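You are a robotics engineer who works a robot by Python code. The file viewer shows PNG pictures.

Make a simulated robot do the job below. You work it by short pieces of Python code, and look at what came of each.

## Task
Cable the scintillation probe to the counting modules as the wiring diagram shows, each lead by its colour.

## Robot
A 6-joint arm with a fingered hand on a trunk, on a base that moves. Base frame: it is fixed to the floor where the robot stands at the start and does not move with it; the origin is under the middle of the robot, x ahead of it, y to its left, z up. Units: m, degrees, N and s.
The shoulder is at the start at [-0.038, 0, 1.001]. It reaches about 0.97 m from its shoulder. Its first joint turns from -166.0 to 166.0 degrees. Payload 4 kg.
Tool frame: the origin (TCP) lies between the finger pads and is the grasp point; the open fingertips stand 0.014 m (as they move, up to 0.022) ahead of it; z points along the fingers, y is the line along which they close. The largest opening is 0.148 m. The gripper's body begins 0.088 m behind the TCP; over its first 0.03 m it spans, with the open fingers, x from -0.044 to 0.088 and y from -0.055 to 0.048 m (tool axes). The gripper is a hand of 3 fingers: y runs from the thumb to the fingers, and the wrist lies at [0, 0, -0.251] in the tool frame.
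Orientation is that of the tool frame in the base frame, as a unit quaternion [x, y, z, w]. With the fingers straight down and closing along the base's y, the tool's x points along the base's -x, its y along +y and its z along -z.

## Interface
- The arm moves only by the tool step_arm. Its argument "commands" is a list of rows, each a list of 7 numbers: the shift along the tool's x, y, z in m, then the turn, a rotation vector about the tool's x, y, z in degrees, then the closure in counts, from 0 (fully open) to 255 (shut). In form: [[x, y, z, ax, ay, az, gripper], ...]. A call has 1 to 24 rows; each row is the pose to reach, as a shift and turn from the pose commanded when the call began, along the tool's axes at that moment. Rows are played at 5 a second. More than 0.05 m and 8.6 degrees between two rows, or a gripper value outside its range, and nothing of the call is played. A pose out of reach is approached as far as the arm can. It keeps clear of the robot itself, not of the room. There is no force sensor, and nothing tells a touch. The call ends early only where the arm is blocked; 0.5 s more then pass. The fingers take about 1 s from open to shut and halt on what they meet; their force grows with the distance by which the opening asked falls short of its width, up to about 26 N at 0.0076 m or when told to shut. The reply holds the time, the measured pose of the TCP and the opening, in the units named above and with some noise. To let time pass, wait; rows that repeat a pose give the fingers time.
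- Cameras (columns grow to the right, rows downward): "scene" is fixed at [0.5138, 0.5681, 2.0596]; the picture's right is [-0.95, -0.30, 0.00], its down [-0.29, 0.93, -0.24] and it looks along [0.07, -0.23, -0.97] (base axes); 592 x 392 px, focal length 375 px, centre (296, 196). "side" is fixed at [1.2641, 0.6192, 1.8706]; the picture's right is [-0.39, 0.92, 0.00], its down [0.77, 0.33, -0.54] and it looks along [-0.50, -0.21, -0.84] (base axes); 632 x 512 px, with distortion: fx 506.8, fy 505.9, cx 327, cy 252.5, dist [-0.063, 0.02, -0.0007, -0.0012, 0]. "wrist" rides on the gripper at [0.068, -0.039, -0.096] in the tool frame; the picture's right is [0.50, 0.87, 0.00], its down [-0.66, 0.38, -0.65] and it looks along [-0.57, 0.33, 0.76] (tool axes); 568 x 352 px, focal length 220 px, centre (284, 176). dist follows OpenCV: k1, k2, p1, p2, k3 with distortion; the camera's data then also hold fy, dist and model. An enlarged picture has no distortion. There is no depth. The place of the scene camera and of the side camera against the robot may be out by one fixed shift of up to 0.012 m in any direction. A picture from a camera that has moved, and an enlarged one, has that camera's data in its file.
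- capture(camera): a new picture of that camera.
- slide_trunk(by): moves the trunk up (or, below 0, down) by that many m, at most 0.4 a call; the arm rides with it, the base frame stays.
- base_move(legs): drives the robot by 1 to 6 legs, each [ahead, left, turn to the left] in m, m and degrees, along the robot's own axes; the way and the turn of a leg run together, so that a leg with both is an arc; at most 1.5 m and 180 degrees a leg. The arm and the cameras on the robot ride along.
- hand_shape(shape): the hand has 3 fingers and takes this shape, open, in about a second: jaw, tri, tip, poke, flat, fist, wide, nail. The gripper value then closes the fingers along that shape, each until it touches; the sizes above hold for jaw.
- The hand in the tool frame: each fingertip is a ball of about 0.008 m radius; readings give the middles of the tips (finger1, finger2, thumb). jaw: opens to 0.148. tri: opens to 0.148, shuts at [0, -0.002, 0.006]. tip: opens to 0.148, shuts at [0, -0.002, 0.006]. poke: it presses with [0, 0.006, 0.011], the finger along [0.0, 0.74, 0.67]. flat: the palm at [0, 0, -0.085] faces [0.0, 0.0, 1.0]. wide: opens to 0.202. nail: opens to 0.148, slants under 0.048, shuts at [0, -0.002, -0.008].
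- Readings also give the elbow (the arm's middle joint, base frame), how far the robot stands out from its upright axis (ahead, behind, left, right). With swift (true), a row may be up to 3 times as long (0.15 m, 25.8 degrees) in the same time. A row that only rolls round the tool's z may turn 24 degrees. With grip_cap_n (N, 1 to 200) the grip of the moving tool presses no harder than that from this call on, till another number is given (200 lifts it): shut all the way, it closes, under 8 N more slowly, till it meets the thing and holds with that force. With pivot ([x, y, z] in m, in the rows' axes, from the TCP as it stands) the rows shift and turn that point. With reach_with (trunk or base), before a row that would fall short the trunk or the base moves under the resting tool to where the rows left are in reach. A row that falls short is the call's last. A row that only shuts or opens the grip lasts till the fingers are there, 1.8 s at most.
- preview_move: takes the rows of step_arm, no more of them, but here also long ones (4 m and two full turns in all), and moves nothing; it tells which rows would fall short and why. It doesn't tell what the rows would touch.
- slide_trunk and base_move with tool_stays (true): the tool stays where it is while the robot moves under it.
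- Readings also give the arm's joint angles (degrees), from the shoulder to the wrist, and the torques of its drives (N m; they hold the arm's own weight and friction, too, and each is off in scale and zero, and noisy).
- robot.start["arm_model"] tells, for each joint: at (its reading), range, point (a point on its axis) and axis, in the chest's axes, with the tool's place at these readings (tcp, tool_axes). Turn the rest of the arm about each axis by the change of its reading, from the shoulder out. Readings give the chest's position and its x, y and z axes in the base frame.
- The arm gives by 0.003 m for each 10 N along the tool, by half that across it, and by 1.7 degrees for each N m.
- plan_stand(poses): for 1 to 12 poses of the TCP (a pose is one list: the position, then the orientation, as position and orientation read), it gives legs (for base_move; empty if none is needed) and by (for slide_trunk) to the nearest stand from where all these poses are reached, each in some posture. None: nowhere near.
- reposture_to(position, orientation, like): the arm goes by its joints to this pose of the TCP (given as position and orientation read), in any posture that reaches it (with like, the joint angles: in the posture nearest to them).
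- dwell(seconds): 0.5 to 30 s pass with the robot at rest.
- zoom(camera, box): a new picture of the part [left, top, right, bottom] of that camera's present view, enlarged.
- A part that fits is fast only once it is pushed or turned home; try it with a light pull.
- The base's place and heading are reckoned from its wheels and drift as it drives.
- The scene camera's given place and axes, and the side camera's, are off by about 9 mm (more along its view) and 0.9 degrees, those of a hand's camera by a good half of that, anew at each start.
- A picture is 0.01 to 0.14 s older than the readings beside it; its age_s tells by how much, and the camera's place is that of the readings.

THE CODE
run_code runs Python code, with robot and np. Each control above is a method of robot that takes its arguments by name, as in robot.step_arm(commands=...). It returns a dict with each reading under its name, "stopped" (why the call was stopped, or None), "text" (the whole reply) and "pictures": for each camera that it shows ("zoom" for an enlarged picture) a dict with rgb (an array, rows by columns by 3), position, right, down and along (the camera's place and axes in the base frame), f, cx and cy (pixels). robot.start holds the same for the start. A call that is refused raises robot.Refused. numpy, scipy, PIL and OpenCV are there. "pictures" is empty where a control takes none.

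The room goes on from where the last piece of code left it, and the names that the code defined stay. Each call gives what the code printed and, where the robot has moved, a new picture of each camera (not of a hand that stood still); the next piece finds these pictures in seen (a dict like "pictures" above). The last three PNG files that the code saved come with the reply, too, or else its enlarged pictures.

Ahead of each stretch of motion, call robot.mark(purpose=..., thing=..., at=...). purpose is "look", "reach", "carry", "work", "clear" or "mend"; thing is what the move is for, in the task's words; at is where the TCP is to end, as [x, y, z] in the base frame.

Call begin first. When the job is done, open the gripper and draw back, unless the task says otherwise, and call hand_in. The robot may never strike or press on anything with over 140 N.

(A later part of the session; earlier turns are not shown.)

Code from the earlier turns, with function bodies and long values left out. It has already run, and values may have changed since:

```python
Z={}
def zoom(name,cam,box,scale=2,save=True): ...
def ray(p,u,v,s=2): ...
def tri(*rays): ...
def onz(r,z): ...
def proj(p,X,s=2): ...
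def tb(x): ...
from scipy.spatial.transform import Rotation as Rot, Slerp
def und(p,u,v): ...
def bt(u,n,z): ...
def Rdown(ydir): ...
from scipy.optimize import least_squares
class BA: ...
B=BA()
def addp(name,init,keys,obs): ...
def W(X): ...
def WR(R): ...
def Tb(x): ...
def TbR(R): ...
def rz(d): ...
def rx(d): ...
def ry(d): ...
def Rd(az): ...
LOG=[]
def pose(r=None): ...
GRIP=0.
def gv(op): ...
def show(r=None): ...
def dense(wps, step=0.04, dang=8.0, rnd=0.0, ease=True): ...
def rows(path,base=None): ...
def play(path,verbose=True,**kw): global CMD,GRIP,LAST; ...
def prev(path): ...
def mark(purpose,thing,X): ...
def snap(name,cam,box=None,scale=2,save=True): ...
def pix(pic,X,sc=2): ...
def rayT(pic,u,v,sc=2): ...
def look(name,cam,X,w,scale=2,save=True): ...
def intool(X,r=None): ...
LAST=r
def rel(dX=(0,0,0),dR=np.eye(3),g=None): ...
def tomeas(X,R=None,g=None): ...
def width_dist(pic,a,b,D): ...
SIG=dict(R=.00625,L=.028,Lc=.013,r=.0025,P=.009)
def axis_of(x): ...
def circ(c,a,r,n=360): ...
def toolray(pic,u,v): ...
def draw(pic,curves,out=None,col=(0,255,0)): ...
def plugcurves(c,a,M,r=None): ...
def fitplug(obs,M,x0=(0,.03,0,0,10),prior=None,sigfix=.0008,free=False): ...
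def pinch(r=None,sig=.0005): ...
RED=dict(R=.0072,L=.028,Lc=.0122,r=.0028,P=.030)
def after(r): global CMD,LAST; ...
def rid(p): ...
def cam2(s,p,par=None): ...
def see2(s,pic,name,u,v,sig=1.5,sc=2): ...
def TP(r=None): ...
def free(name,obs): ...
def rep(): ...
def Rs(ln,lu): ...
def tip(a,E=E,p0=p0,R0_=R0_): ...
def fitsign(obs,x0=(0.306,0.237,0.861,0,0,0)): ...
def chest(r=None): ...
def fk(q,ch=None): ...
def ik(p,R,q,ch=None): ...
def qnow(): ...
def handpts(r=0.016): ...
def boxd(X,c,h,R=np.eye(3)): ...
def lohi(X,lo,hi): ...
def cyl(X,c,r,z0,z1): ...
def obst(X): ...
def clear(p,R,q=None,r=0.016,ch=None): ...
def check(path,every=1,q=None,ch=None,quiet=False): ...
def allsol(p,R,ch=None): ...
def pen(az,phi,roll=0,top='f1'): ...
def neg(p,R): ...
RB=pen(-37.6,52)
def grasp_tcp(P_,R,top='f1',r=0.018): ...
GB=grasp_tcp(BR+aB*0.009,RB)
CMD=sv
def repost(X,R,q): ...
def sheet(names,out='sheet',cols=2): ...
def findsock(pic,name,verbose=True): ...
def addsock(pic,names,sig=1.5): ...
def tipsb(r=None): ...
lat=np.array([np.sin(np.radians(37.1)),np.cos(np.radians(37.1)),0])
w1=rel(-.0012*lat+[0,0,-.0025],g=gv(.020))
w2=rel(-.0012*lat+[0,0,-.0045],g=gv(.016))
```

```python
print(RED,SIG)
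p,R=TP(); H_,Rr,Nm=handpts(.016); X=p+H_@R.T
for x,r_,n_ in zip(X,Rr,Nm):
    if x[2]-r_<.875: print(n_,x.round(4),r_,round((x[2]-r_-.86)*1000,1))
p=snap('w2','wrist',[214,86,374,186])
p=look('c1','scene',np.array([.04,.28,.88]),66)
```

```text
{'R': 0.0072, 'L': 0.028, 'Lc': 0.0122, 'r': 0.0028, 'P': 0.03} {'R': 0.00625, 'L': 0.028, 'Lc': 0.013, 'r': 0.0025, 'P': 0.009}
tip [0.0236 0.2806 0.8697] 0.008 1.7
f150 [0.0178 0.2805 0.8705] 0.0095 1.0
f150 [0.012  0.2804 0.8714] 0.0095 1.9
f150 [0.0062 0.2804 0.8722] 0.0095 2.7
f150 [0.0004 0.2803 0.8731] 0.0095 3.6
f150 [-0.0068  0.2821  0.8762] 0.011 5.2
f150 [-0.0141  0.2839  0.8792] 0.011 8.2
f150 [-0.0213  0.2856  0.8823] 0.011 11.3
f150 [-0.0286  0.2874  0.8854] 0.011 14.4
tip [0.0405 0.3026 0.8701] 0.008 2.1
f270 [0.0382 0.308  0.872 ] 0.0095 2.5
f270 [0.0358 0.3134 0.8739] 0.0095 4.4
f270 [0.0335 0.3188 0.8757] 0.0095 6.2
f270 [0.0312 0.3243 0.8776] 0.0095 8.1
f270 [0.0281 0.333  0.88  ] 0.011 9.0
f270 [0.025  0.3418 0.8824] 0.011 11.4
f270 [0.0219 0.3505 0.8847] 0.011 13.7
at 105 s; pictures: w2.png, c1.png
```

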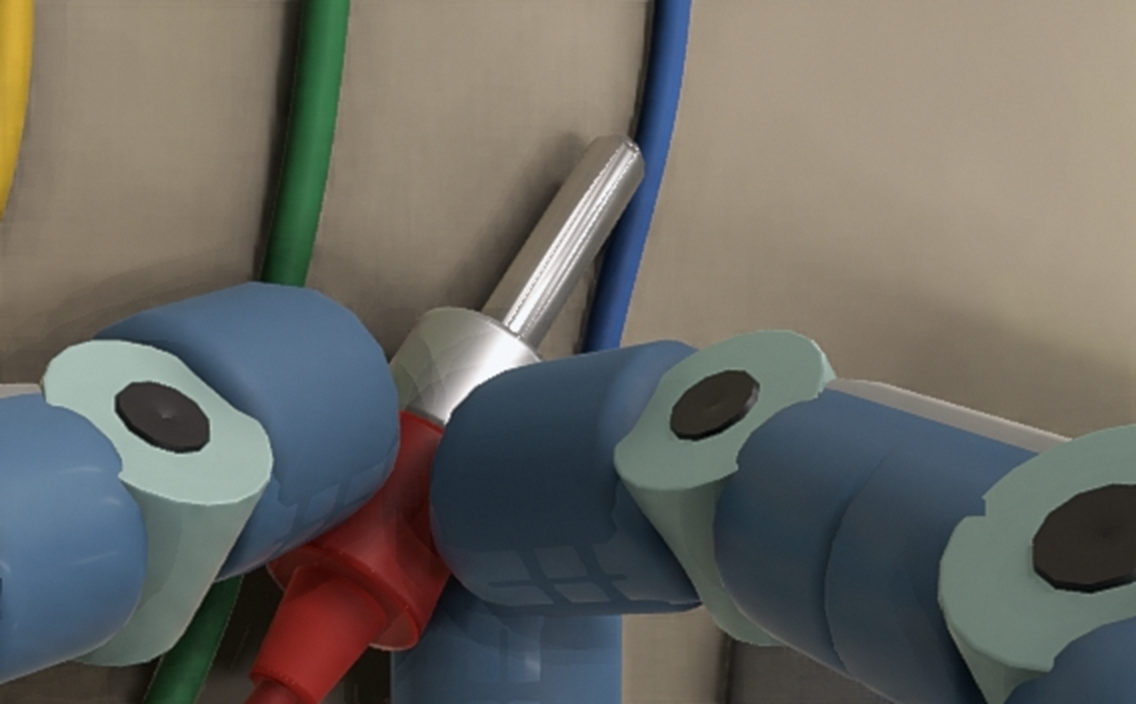

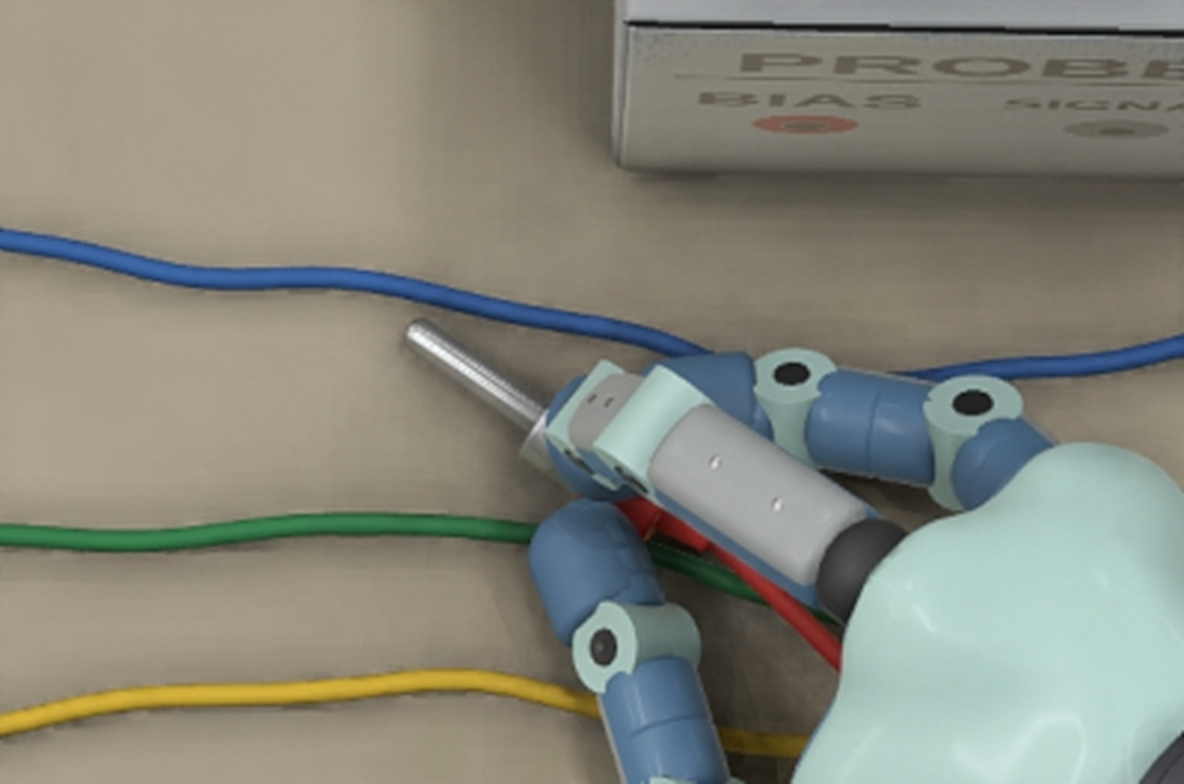

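```python
def fit2(obs,M,c0,a0,prior=None,sigfix=.0008,quiet=False):
    O_=[(pic,k,toolray(pic,u,v)) for pic,k,u,v in obs]
    fx=sorted({o[0] for o in obs if Z[o[0]]['cam']!='wrist'})
    a0=np.array(a0,float);a0/=np.linalg.norm(a0); e1=np.cross(a0,[.866,.5,0]);e1/=np.linalg.norm(e1);e2=np.cross(a0,e1)
    def ax(x): a=a0+x[3]*e1+x[4]*e2; return a/np.linalg.norm(a)
    def f(x):
        c=x[:3];a=ax(x);out=[];m=M
        for pic,k,(o,d) in O_:
            sg=.0002
            if pic in fx: o=o+x[5+3*fx.index(pic):8+3*fx.index(pic)]; sg=.0003
            if k in('body','pin'):
                n=np.cross(d,a);n/=np.linalg.norm(n); e=abs((c-o)@n)-(m['R'] if k=='body' else m['r'])
            elif k=='tip': e=np.linalg.norm(np.cross(c+a*(m['P']-m['r'])-o,d))-m['r']
            elif k=='ball': 
                v=c+a*(m['P']-m['r'])-o; v=v-d*(v@d); out+=list(v/sg); continue
            else:
                s={'front':0,'col':-m['Lc'],'rear':-m['L'],'base':0}[k]
                t=((c+a*s-o)@a)/(d@a); q=o+t*d-c-a*s; rr=np.linalg.norm(q); tg=np.cross(a,q/rr)
                n=np.cross(d,tg);n/=np.linalg.norm(n); e=(rr-(m['r'] if k=='base' else m['R']))*abs(n@q/rr)
            out.append(e/sg)
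        out+=list(x[5:]/sigfix)
        if prior: out+=list(prior(c,a))
        return np.array(out)
    r=least_squares(f,np.r_[c0,0,0,np.zeros(3*len(fx))],x_scale=[.001]*3+[.02,.02]+[.001]*(3*len(fx)),loss='soft_l1',f_scale=2)
    c=r.x[:3];a=ax(r.x); rd=Z[obs[0][0]]['read']; p,R=TP(rd); ab=R@a
    if not quiet:
        print('tool: front',(c*1000).round(1),'axis',a.round(3),'| bench front',(p+R@c).round(4),'tip',(p+R@(c+a*M['P'])).round(4),'az %.1f el %.1f'%(np.degrees(np.arctan2(ab[1],ab[0])),np.degrees(np.arcsin(ab[2]))))
        print(' res',np.round(r.fun,1))
        for nm,t in zip(('f1','f2','th'),np.array(rd['fingertips'])):
            v=t-c; s=v@a; vb=R@(v-a*s); print('  ',nm,'along %.1f dist %.1f height %.1f'%(s*1000,np.linalg.norm(vb)*1000,vb[2]*1000))
    return c,a
p,R=TP(); a0=R.T@np.array([.8,-.6,0]); c0=R.T@(np.array([.046,.281,.8672])-p)
obs=[('w2','pin',484,308),('w2','pin',580,160),('w2','pin',541,342),('w2','pin',632,195),('w2','tip',622,136),('w2','front',450,308),('w2','front',520,334),('w2','body',400,350),('w2','body',440,590),('w2','rear',400,649),('w2','rear',330,556),('w2','rear',400,602),('w2','col',420,416),
('s1','ball',436,800),('s1','pin',470,738),('s1','pin',540,670),('s1','pin',490,772),('s1','pin',570,692),('s1','front',525,636),('s1','front',598,707),('s1','body',635,672),
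('c1','ball',420,334),('c1','pin',490,367),('c1','pin',470,388)]
c,a=fit2(obs,RED,c0,a0)
for k in('w2','s1'): draw(k,plugcurves(c,a,RED))
```

```text
tool: front [ 2.2 -1.7 23. ] axis [0.502 0.24  0.831] | bench front [0.0488 0.2822 0.8667] tip [0.0734 0.2651 0.8647] az -34.9 el -3.8
 res [ 1.   1.5  1.6  1.1  1.1 -1.7 -1.2 -0.1 -0.6 -0.9  0.7  2.6 -1.4  0.  -0.2  0.  -0.5 -1.6 -0.9 -0.3 -0.4 -0.9 -0.1  0.2 -0.   0.2 -0.9 -0.7  0.5  0.2  0.6
  0.2 -0.2  1.1]
   f1 along -11.2 dist 19.9 height 19.6
   f2 along -20.1 dist 14.4 height 3.9
   th along -19.1 dist 13.3 height 2.3
at 105 s; pictures: w2_o.png, s1_o.png
```

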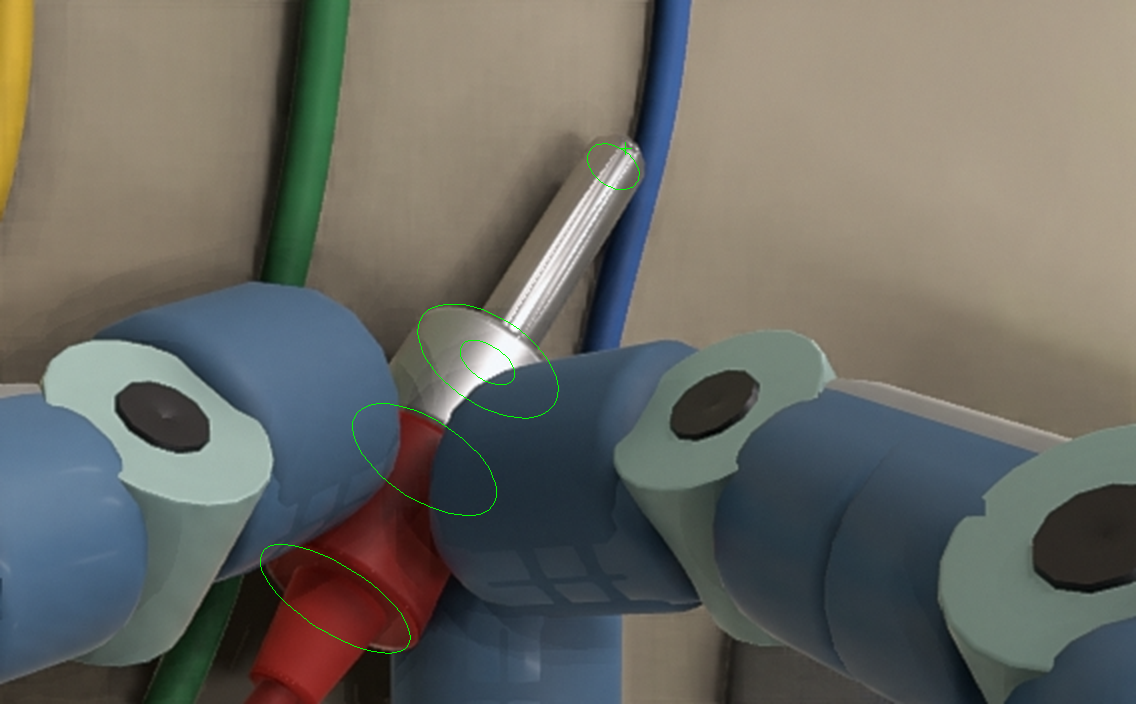

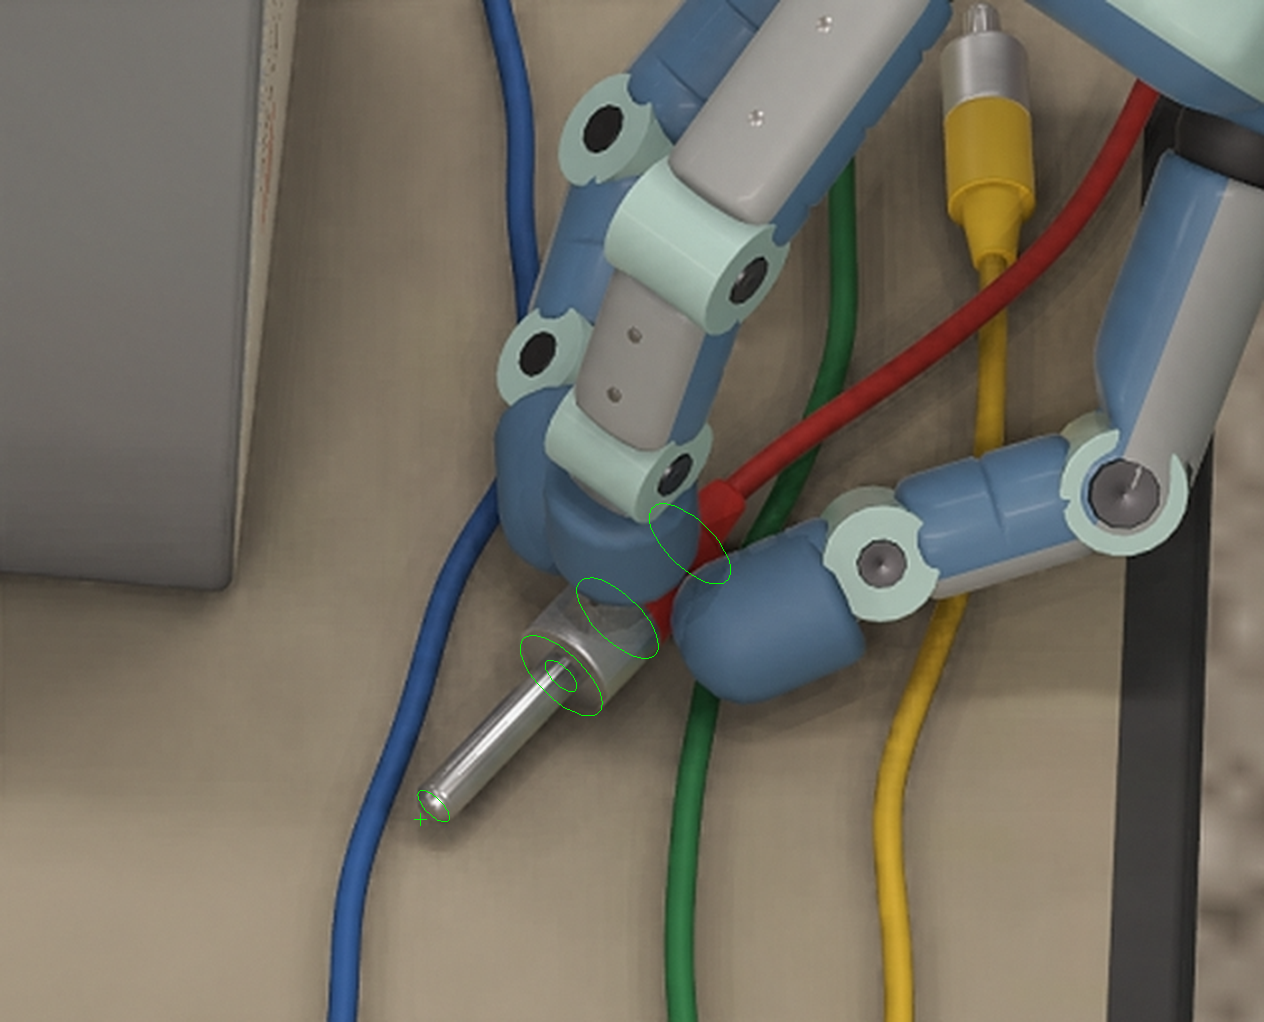

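```python
mark('carry','red lead',GB+[0,0,.04])
p0=Tb(CMD[0]); R0=TbR(CMD[1])
play([(p0+[0,0,z],R0,GRIP) for z in (.003,.007,.013,.022,.033,.042)])
print(tipsb())
p=snap('w2','wrist',[214,86,374,186])
Xc=TP()[0]+[.015,-.01,-.012]
p=look('s1','side',Xc,70)
p=look('c1','scene',Xc,66)
```

```text
t 106.8 stopped None TCP [0.0283 0.2877 0.9176] z [ 0.6231 -0.483  -0.6152] yaz -108.2 w 0.0187
  cmd-meas mm [ 1.3859 -0.0905  1.1707] deg [-0.1208  0.2903 -0.1464]
  tips [[0.0048, 0.0017, 0.0001], [-0.008, 0.0086, 0.0034], [0.0001, -0.0155, 0.0041]] q [53.7, 42.2, 0.0, 116.1, -114.4, -62.5, 78.7] tau [0.91, -20.29, -0.37, -2.87, 0.36, -0.67, 0.14]
[[0.0314 0.2865 0.9215]
 [0.0221 0.278  0.9134]
 [0.0354 0.2993 0.909 ]]
at 107 s; pictures: scene, wrist, side, w2.png, s1.png, c1.png
```

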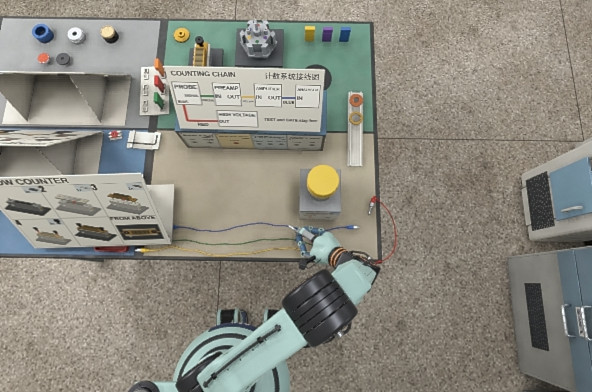

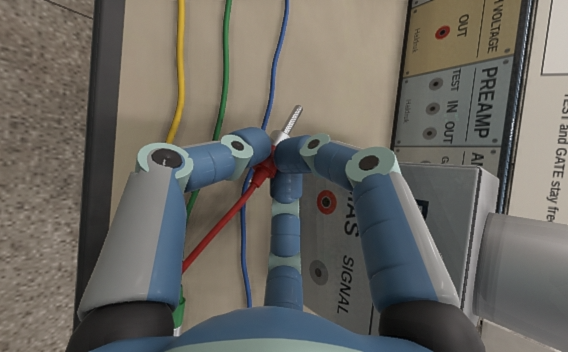

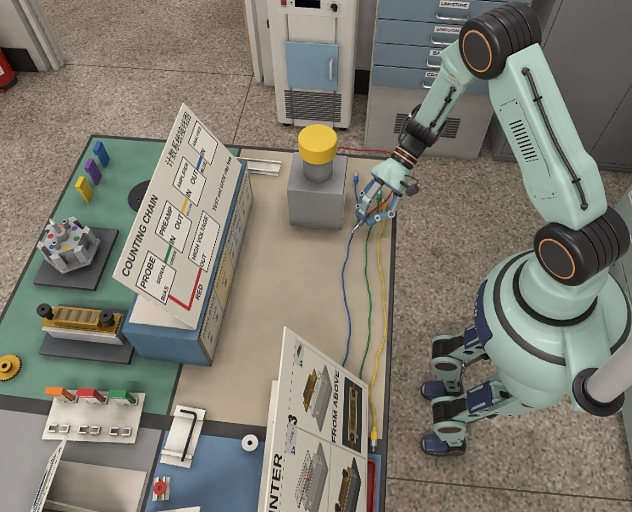

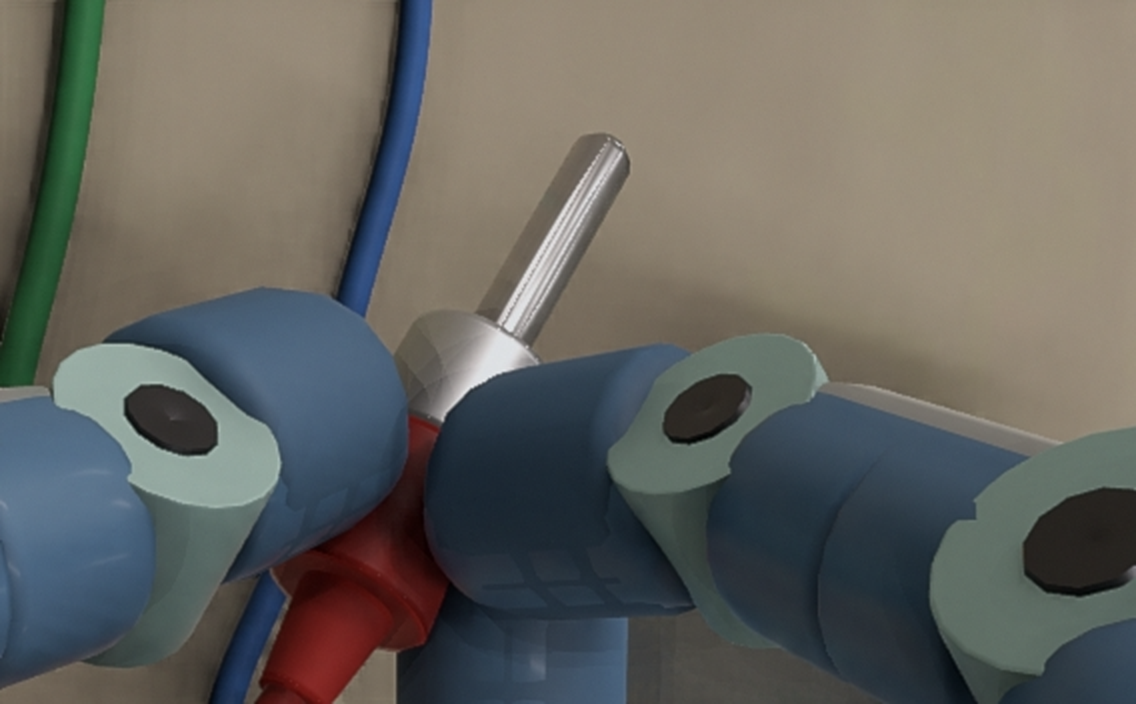

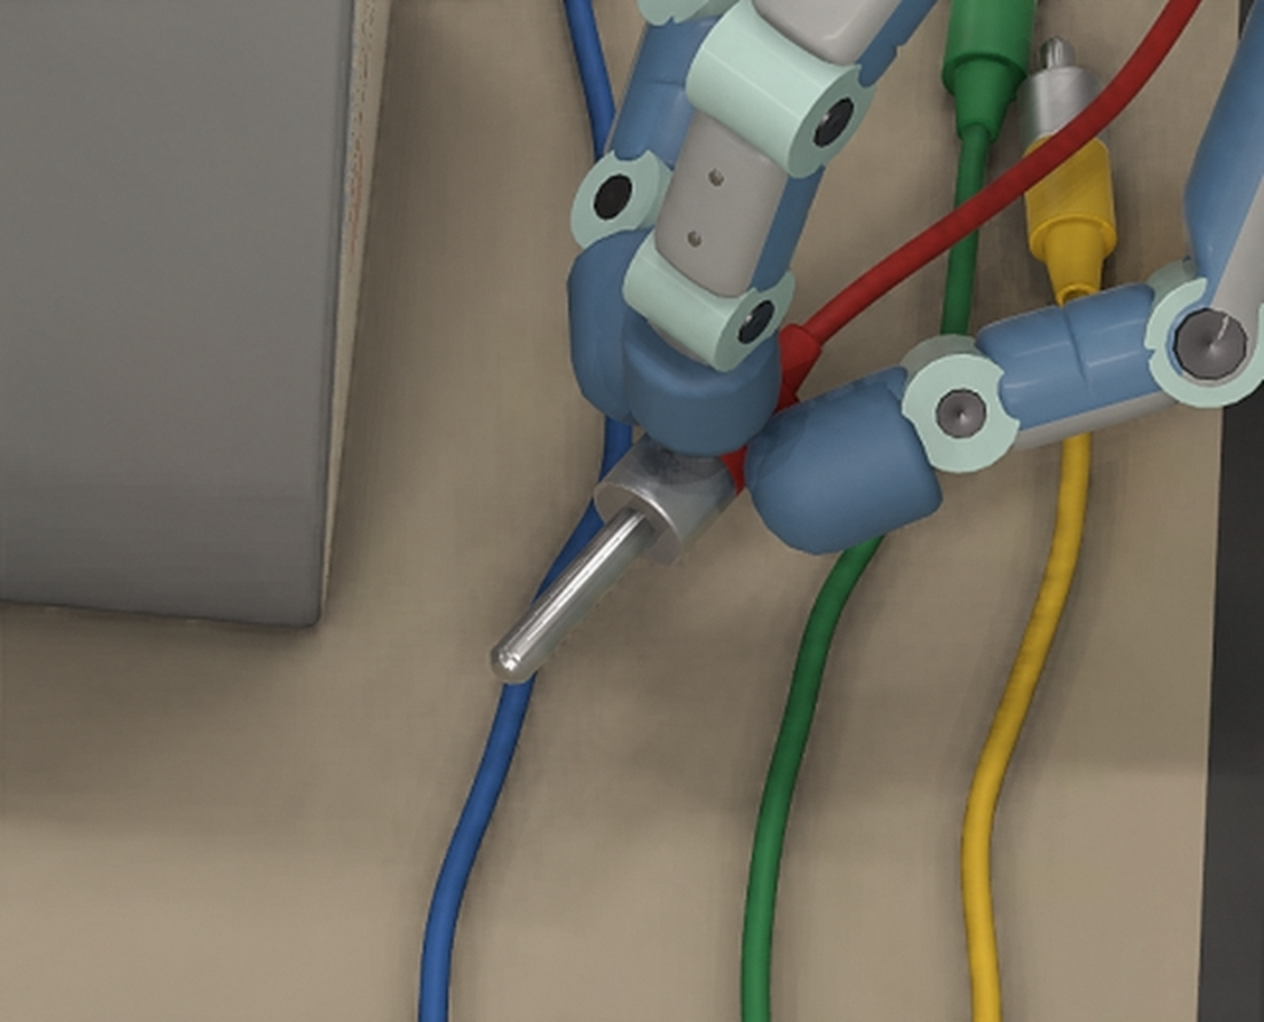

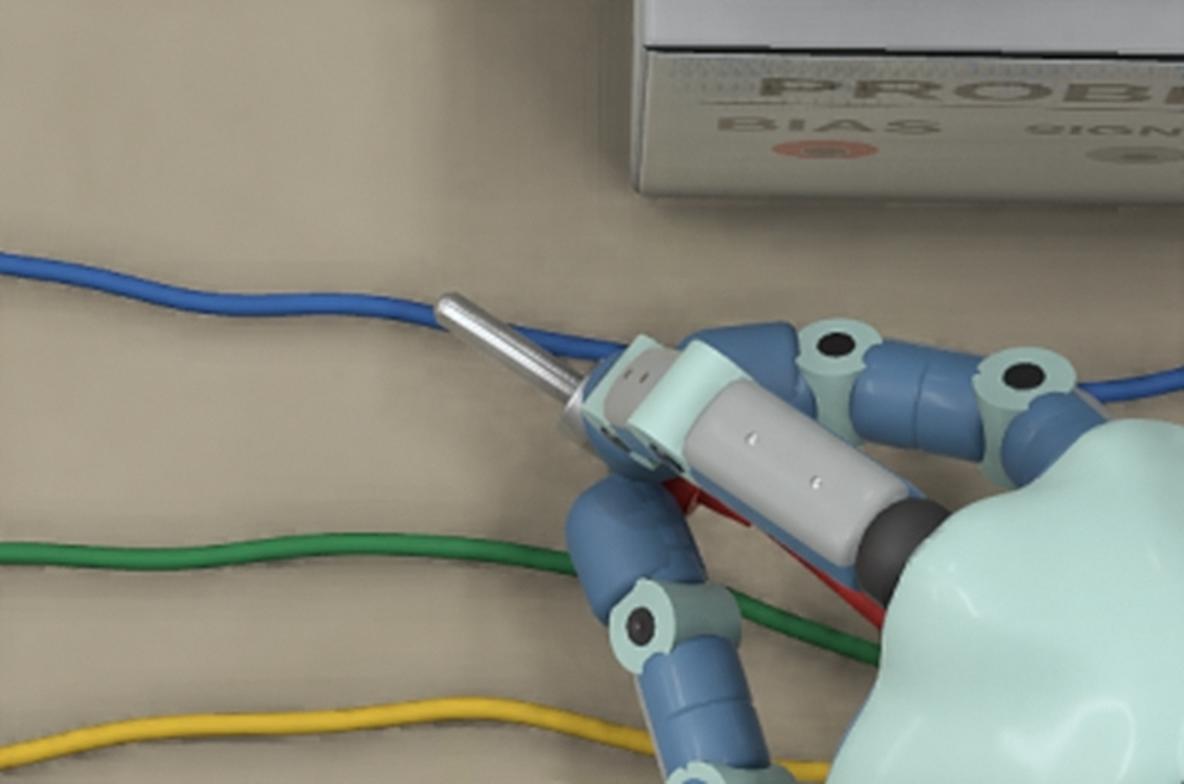

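```python
obs=[('w2','pin',478,312),('w2','pin',575,148),('w2','pin',537,342),('w2','pin',622,188),('w2','tip',606,133),('w2','front',445,310),('w2','front',515,335),('w2','body',402,345),('w2','body',441,595),('w2','rear',405,648),('w2','rear',335,556),('w2','rear',405,600),('w2','col',425,420),
('s1','ball',511,662),('s1','pin',545,594),('s1','pin',605,525),('s1','pin',565,628),('s1','pin',640,545),('s1','front',594,495),('s1','body',705,527),('s1','body',620,460),
('c1','ball',450,307),('c1','pin',520,340),('c1','pin',500,358)]
c,a=fit2(obs,RED,c,a)
for k in('w2',): draw(k,plugcurves(c,a,RED))
for n_ in ['hv out','pre in','pre out','amp in','amp out','an in','bias','signal']: print(n_,B.X(n_).round(4))
```

```text
tool: front [ 1.8 -2.  25.6] axis [0.504 0.206 0.838] | bench front [0.0461 0.2772 0.9023] tip [0.071  0.2607 0.8995] az -33.5 el -5.2
 res [ 0.5  1.2  2.5  1.1  1.2 -1.7 -1.9  0.3 -1.  -1.2  1.3  2.2 -1.5 -0.2  1.2  0.1 -1.1  0.2 -0.8 -1.4 -0.5 -0.3  0.3  0.4 -0.2  0.3 -2.2 -1.5  0.9  0.2  1.
  0.3 -0.8  2.5]
   f1 along -19.1 dist 17.6 height 17.5
   f2 along -21.4 dist 15.6 height 9.3
   th along -21.7 dist 13.4 height 4.8
hv out [0.2449 0.     0.9136]
pre in [0.1352 0.     0.9136]
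pre out [0.0993 0.     0.9136]
amp in [0.3801 0.     0.9136]
amp out [0.33   0.     0.9136]
an in [0.     0.     0.9136]
bias [0.0036 0.2359 0.9137]
signal [-0.0504  0.2359  0.9137]
at 107 s; pictures: w2_o.png
```

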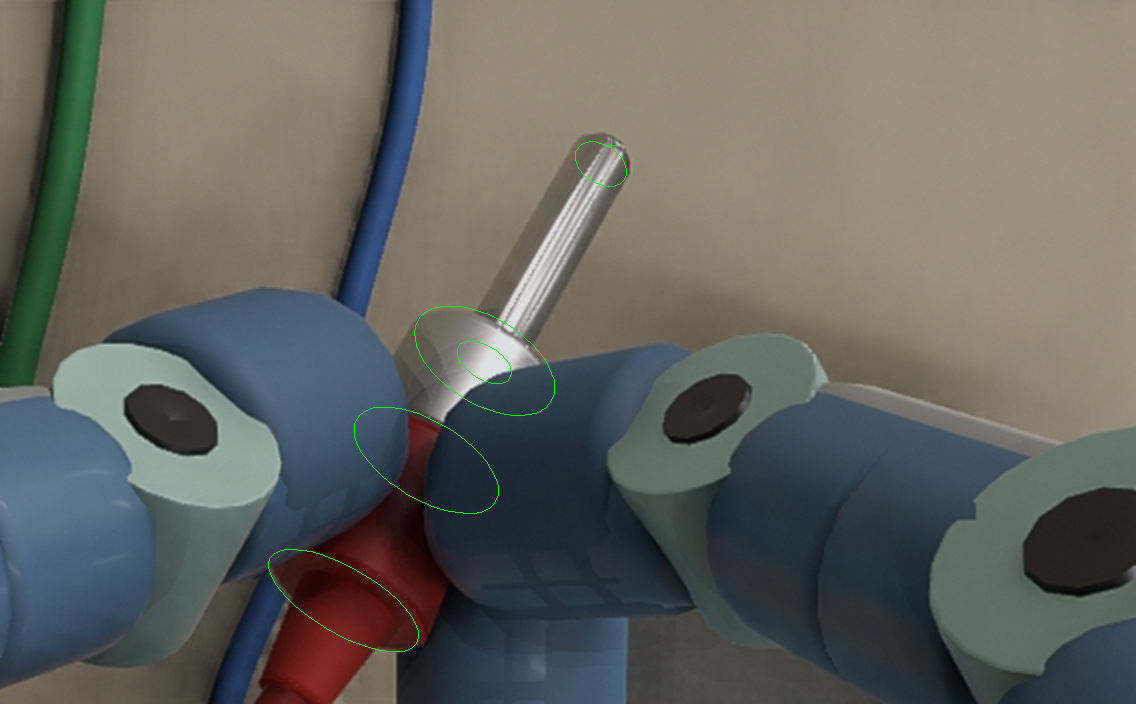

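```python
def ballcurve(pic,X,r):
    o,d=rayT(pic,500,400); v=X-o; return circ(X,v/np.linalg.norm(v),r,40)
T=tipsb()
for k in ('w2','s1'): draw(k,[ballcurve(k,t,.008) for t in T])
print([ (l['clock'],l['fingertips']) for l in LOG[-4:]])
```

```text
[(103.0, [[0.0183, 0.0104, 0.0055], [-0.0176, 0.0108, 0.006], [-0.0001, -0.0214, 0.0063]]), (104.0, [[0.0183, 0.0104, 0.0055], [-0.0176, 0.0108, 0.006], [0.0002, -0.0198, 0.0056]]), (105.0, [[0.0096, 0.0061, 0.0029], [-0.0114, 0.0073, 0.0045], [0.0004, -0.017, 0.0056]]), (106.8, [[0.0048, 0.0017, 0.0001], [-0.008, 0.0086, 0.0034], [0.0001, -0.0155, 0.0041]])]
at 107 s; pictures: w2_o.png, s1_o.png
```

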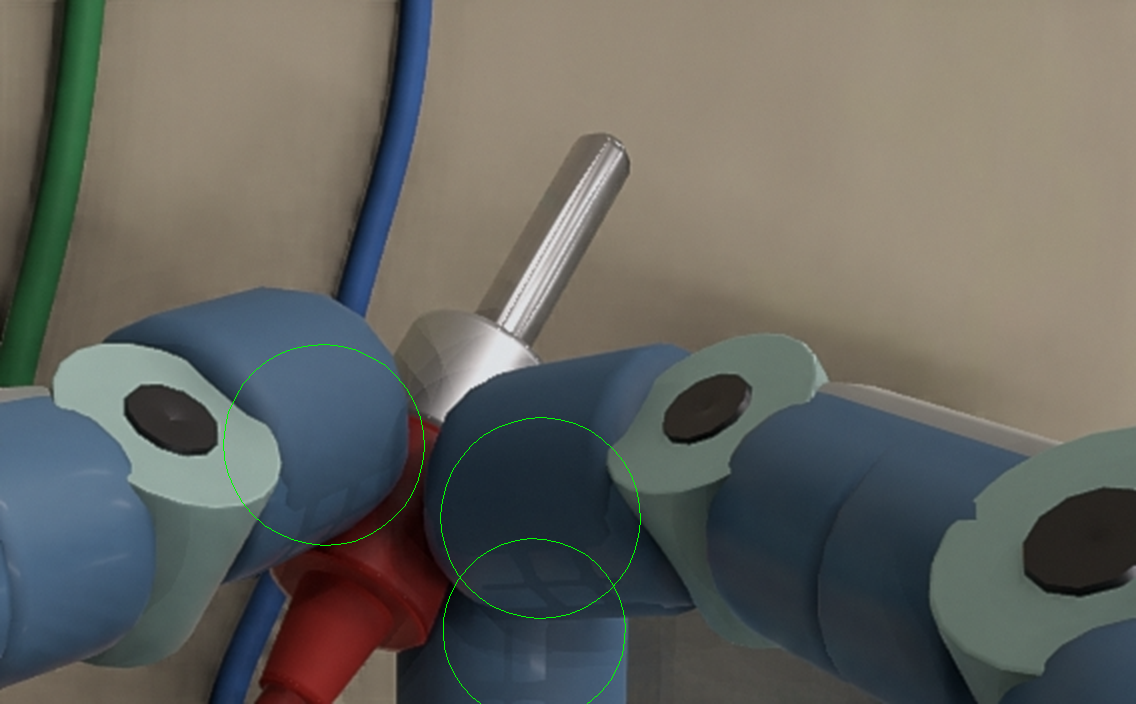

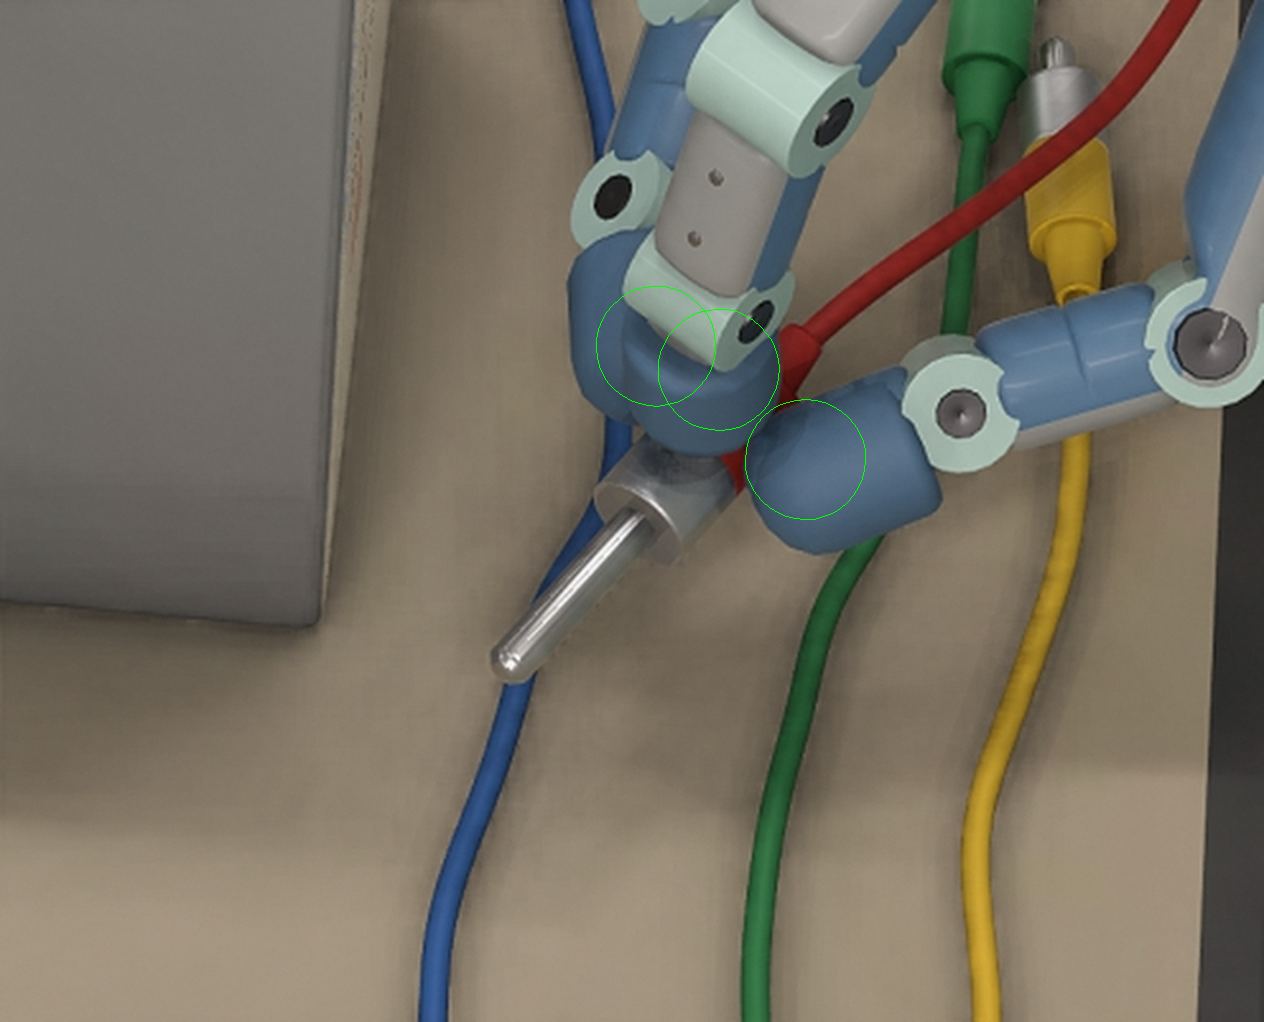

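```python
def aim(a,R,to=(0,-1,0)):
    # turn R about z, then pitch, so that the tool-frame axis a points along `to`
    to=np.array(to,float); ab=R@a
    R=rz(np.degrees(np.arctan2(to[1],to[0])-np.arctan2(ab[1],ab[0])))@R; ab=R@a
    v=np.cross(ab,to); s=np.linalg.norm(v)
    return (Rot.from_rotvec(v/max(s,1e-9)*np.arctan2(s,ab@to)).as_matrix())@R
def azv(az,el=0): az,el=np.radians([az,el]); return np.array([np.cos(az)*np.cos(el),np.sin(az)*np.cos(el),np.sin(el)])
PC=np.array([.0021,-.0018,.024]); PA=np.array([.503,.22,.835]); PA/=np.linalg.norm(PA)
R0=TbR(CMD[1]); RI=aim(PA,R0)
S=B.X('hv out')
def at(front,R): return np.array(front)-R@PC
Ra=aim(PA,R0,azv(-37,0)); Rb=aim(PA,R0,azv(-42,0)); Rc=aim(PA,R0,azv(-65,0))
wps=[(at([.065,.275,1.06],Ra),Ra,GRIP),(at([.17,.225,1.09],Rb),Rb,GRIP),(at([.245,.19,.95],Rc),Rc,GRIP),(at(S+[0,.055,0],RI),RI,GRIP)]
path=dense(wps,step=.03,dang=6,rnd=1.5)
q=check(path,3)
print(RI, clear(at(S,RI),RI,ik(at(S,RI),RI,q)[0],.012))
```

```text
0 [0.031 0.288 0.933] [  54.   40.  118. -114.  -63.   79.] dq 2 
3 [0.041 0.287 1.019] [  55.   28.  121. -116.  -69.   87.] dq 4 
6 [0.086 0.269 1.083] [  51.   17.  126. -112.  -70.   95.] dq 3 
9 [0.161 0.235 1.082] [ 38.  11. 135. -96. -59.  95.] dq 8 
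12 [0.207 0.219 1.011] [ 25.  19. 144. -61. -53.  74.] dq 13 
13 [0.221 0.212 0.987] [ 20.  23. 146. -48. -54.  67.] dq 13 BAD
14 [0.232 0.196 0.966] [ 14.  27. 145. -34. -56.  63.] dq 14 BAD
15 [0.237 0.171 0.952] [  9.  30. 143. -23. -56.  62.] dq 11 
18 [0.243 0.088 0.929] [ -2.  37. 129.   5. -48.  59.] dq 9 
19 [0.243 0.076 0.926] [ -4.  38. 126.  10. -47.  58.] dq 4 
rows 20 max dq 14 {'table': (46, 'f150', 19), 'bin': (54, 'f30', 19), 'diag': (72, 'f30', 19), 'probe': (31, 'f150', 2), 'sign': (115, 'cam', 16)}
[[ 0.4699 -0.8813 -0.0508]
 [-0.5033 -0.2202 -0.8356]
 [ 0.7252  0.4182 -0.547 ]] {'table': (48, 'f150'), 'bin': (1, 'f30'), 'diag': (27, 'f30'), 'probe': (165, 'palm'), 'sign': (122, 'wrist')}
at 107 s; pictures: none, as the robot has not moved
```

```python
Rc=aim(PA,R0,azv(-58,0))
wps=[(at([.065,.275,1.05],Ra),Ra,GRIP),(at([.17,.22,1.07],Rb),Rb,GRIP),(at([.24,.155,.95],Rc),Rc,GRIP),(at(S+[0,.052,0],RI),RI,GRIP)]
path=dense(wps,step=.028,dang=6,rnd=1.5)
q=check(path,4)
mark('carry','red lead',at(S,RI))
k=11
play(path[:k]); rest=path[k:]
p=snap('w2','wrist',[214,86,374,186])
p=look('s1','side',np.array([-.05,.27,.9]),260)
p=look('c1','scene',np.array([-.05,.27,.9]),220)
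```

```text
0 [0.031 0.288 0.932] [  54.   40.  118. -114.  -63.   79.] dq 2 
4 [0.047 0.285 1.039] [  55.   26.  122. -116.  -71.   89.] dq 4 
8 [0.132 0.243 1.076] [  43.   15.  130. -103.  -64.   94.] dq 4 
12 [0.198 0.196 1.011] [ 27.  22. 137. -72. -53.  79.] dq 9 
16 [0.234 0.135 0.949] [  9.  32. 136. -27. -51.  65.] dq 11 
20 [0.243 0.073 0.926] [ -4.  38. 125.  10. -46.  57.] dq 5 
rows 21 max dq 12 {'table': (46, 'f150', 20), 'bin': (51, 'f30', 20), 'diag': (70, 'f30', 20), 'probe': (31, 'f150', 2), 'sign': (123, 'cam', 18)}
t 109.6 stopped None TCP [0.1703 0.2194 1.0514] z [ 0.5488 -0.6322 -0.547 ] yaz -121.7 w 0.0188
  cmd-meas mm [ 1.4476 -1.4273  1.5396] deg [-0.1249  0.1499 -0.2282]
  tips [[0.0048, 0.0017, 0.0001], [-0.008, 0.0086, 0.0034], [0.0001, -0.0155, 0.0041]] q [34.7, 16.6, 0.0, 134.1, -90.4, -56.8, 90.0] tau [0.35, -15.79, -0.5, -3.46, 0.56, -0.65, 0.03]
at 110 s; pictures: scene, wrist, side, w2.png, s1.png, c1.png
```

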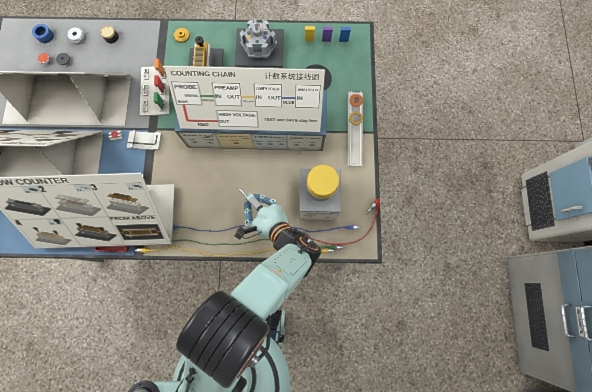

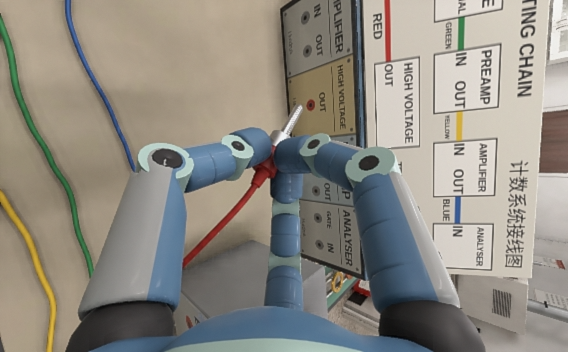

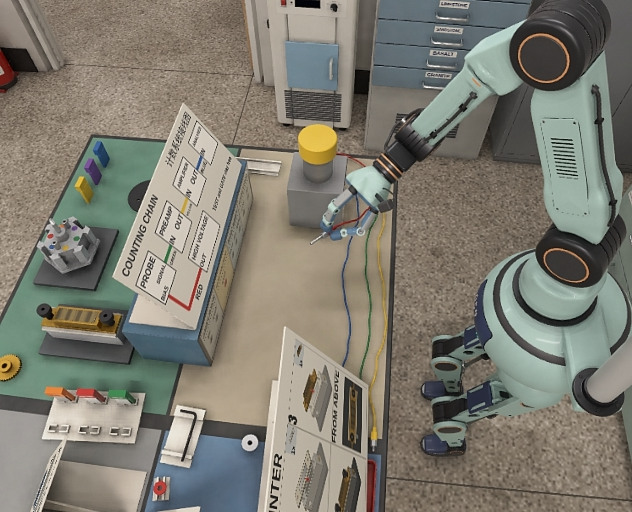

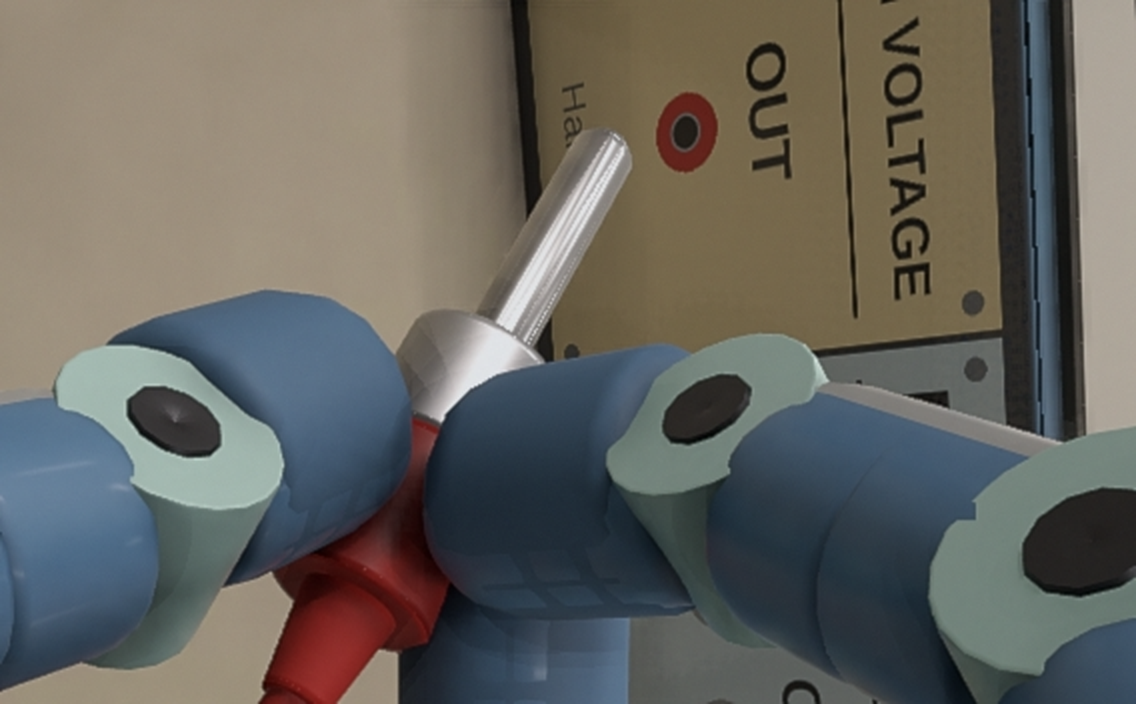

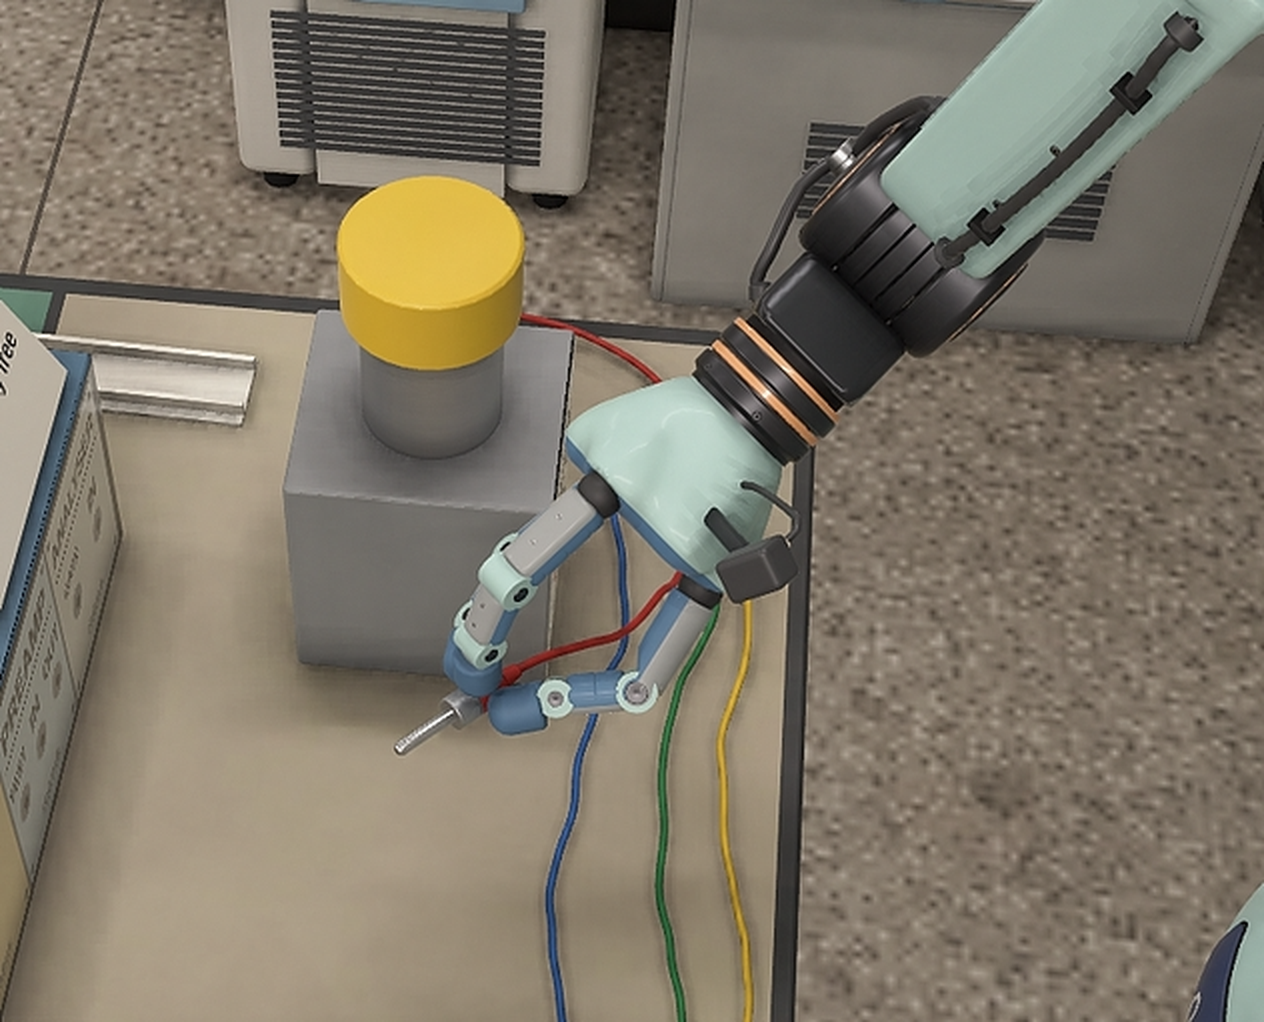

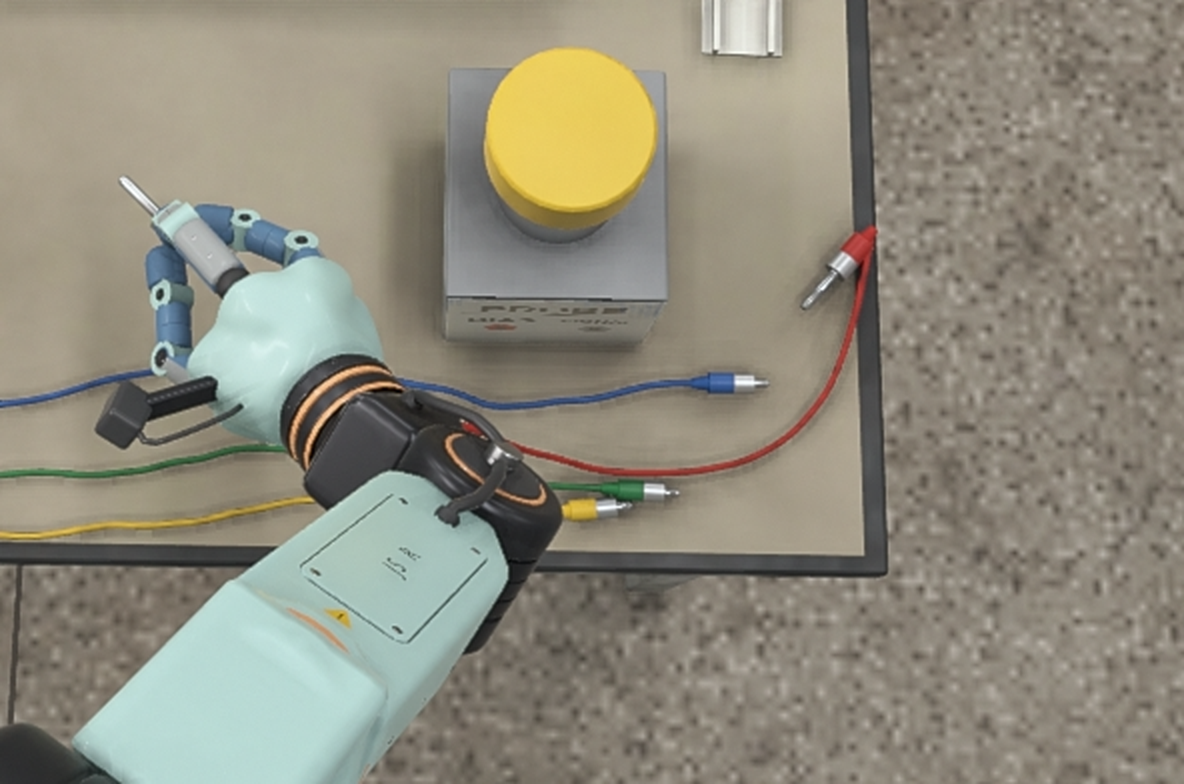

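```python
def Raz(az,el=0): return aim(PA,R0,azv(az,el))
wps=[(at([.075,.265,1.27],Raz(-42,12)),Raz(-42,12),GRIP),(at([.185,.205,1.19],Raz(-44,8)),Raz(-44,8),GRIP),(at([.23,.19,1.02],Raz(-47)),Raz(-47),GRIP),(at([.243,.13,.94],Raz(-65)),Raz(-65),GRIP),(at(S+[0,.052,0],RI),RI,GRIP)]
path=dense(wps,step=.03,dang=6,rnd=1.2)
q=check(path,2)
```

```text
0 [0.165 0.221 1.066] [ 36.  15. 134. -92. -58.  92.] dq 2 
2 [0.139 0.235 1.117] [  42.   10.  131. -100.  -65.   99.] dq 4 
4 [0.113 0.249 1.168] [  48.    7.  127. -106.  -73.  105.] dq 4 
6 [0.087 0.263 1.219] [  54.    5.  122. -109.  -82.  110.] dq 4 
8 [0.074 0.27  1.265] [  57.    4.  117. -110.  -89.  115.] dq 2 
10 [0.119 0.246 1.234] [  49.    2.  123. -106.  -79.  113.] dq 5 
12 [0.161 0.224 1.199] [  41.    2.  128. -101.  -70.  110.] dq 5 
14 [0.183 0.215 1.146] [ 35.   6. 132. -95. -63. 103.] dq 4 
16 [0.199 0.209 1.089] [ 31.  11. 135. -88. -57.  94.] dq 5 
18 [0.214 0.2   1.033] [ 26.  18. 137. -76. -53.  83.] dq 7 
20 [0.226 0.17  0.984] [ 18.  26. 138. -52. -51.  72.] dq 13 
22 [0.235 0.134 0.948] [  9.  32. 136. -28. -51.  65.] dq 12 
24 [0.24  0.099 0.935] [  1.  36. 131.  -6. -49.  61.] dq 11 
26 [0.243 0.073 0.926] [ -4.  38. 126.  10. -46.  57.] dq 5 
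rows 27 max dq 13 {'table': (46, 'f150', 26), 'bin': (51, 'f30', 26), 'diag': (70, 'f30', 26), 'probe': (76, 'f150', 2), 'sign': (123, 'cam', 23)}
at 110 s; pictures: none, as the robot has not moved
```

```python
k=16
play(path[:k]); rest=path[k:]
p=snap('w2','wrist',[214,86,374,186])
p=look('s1','side',np.array([-.05,.27,.95]),260)
p=look('c1','scene',np.array([-.05,.27,.9]),220)
```

```text
t 113.7 stopped None TCP [0.1925 0.211  1.1177] z [ 0.5806 -0.6536 -0.4855] yaz -123.0 w 0.0149
  cmd-meas mm [-1.5264  1.01   -0.0318] deg [-0.0009  0.0615 -0.3655]
  tips [[0.013, 0.0085, 0.0058], [-0.013, 0.0087, 0.0053], [0.0003, -0.0166, 0.0061]] q [33.1, 8.7, 0.0, 133.5, -92.1, -59.8, 98.8] tau [-0.45, -13.54, -0.27, -4.35, 0.78, -0.48, 0.08]
at 114 s; pictures: scene, wrist, side, w2.png, s1.png, c1.png
```

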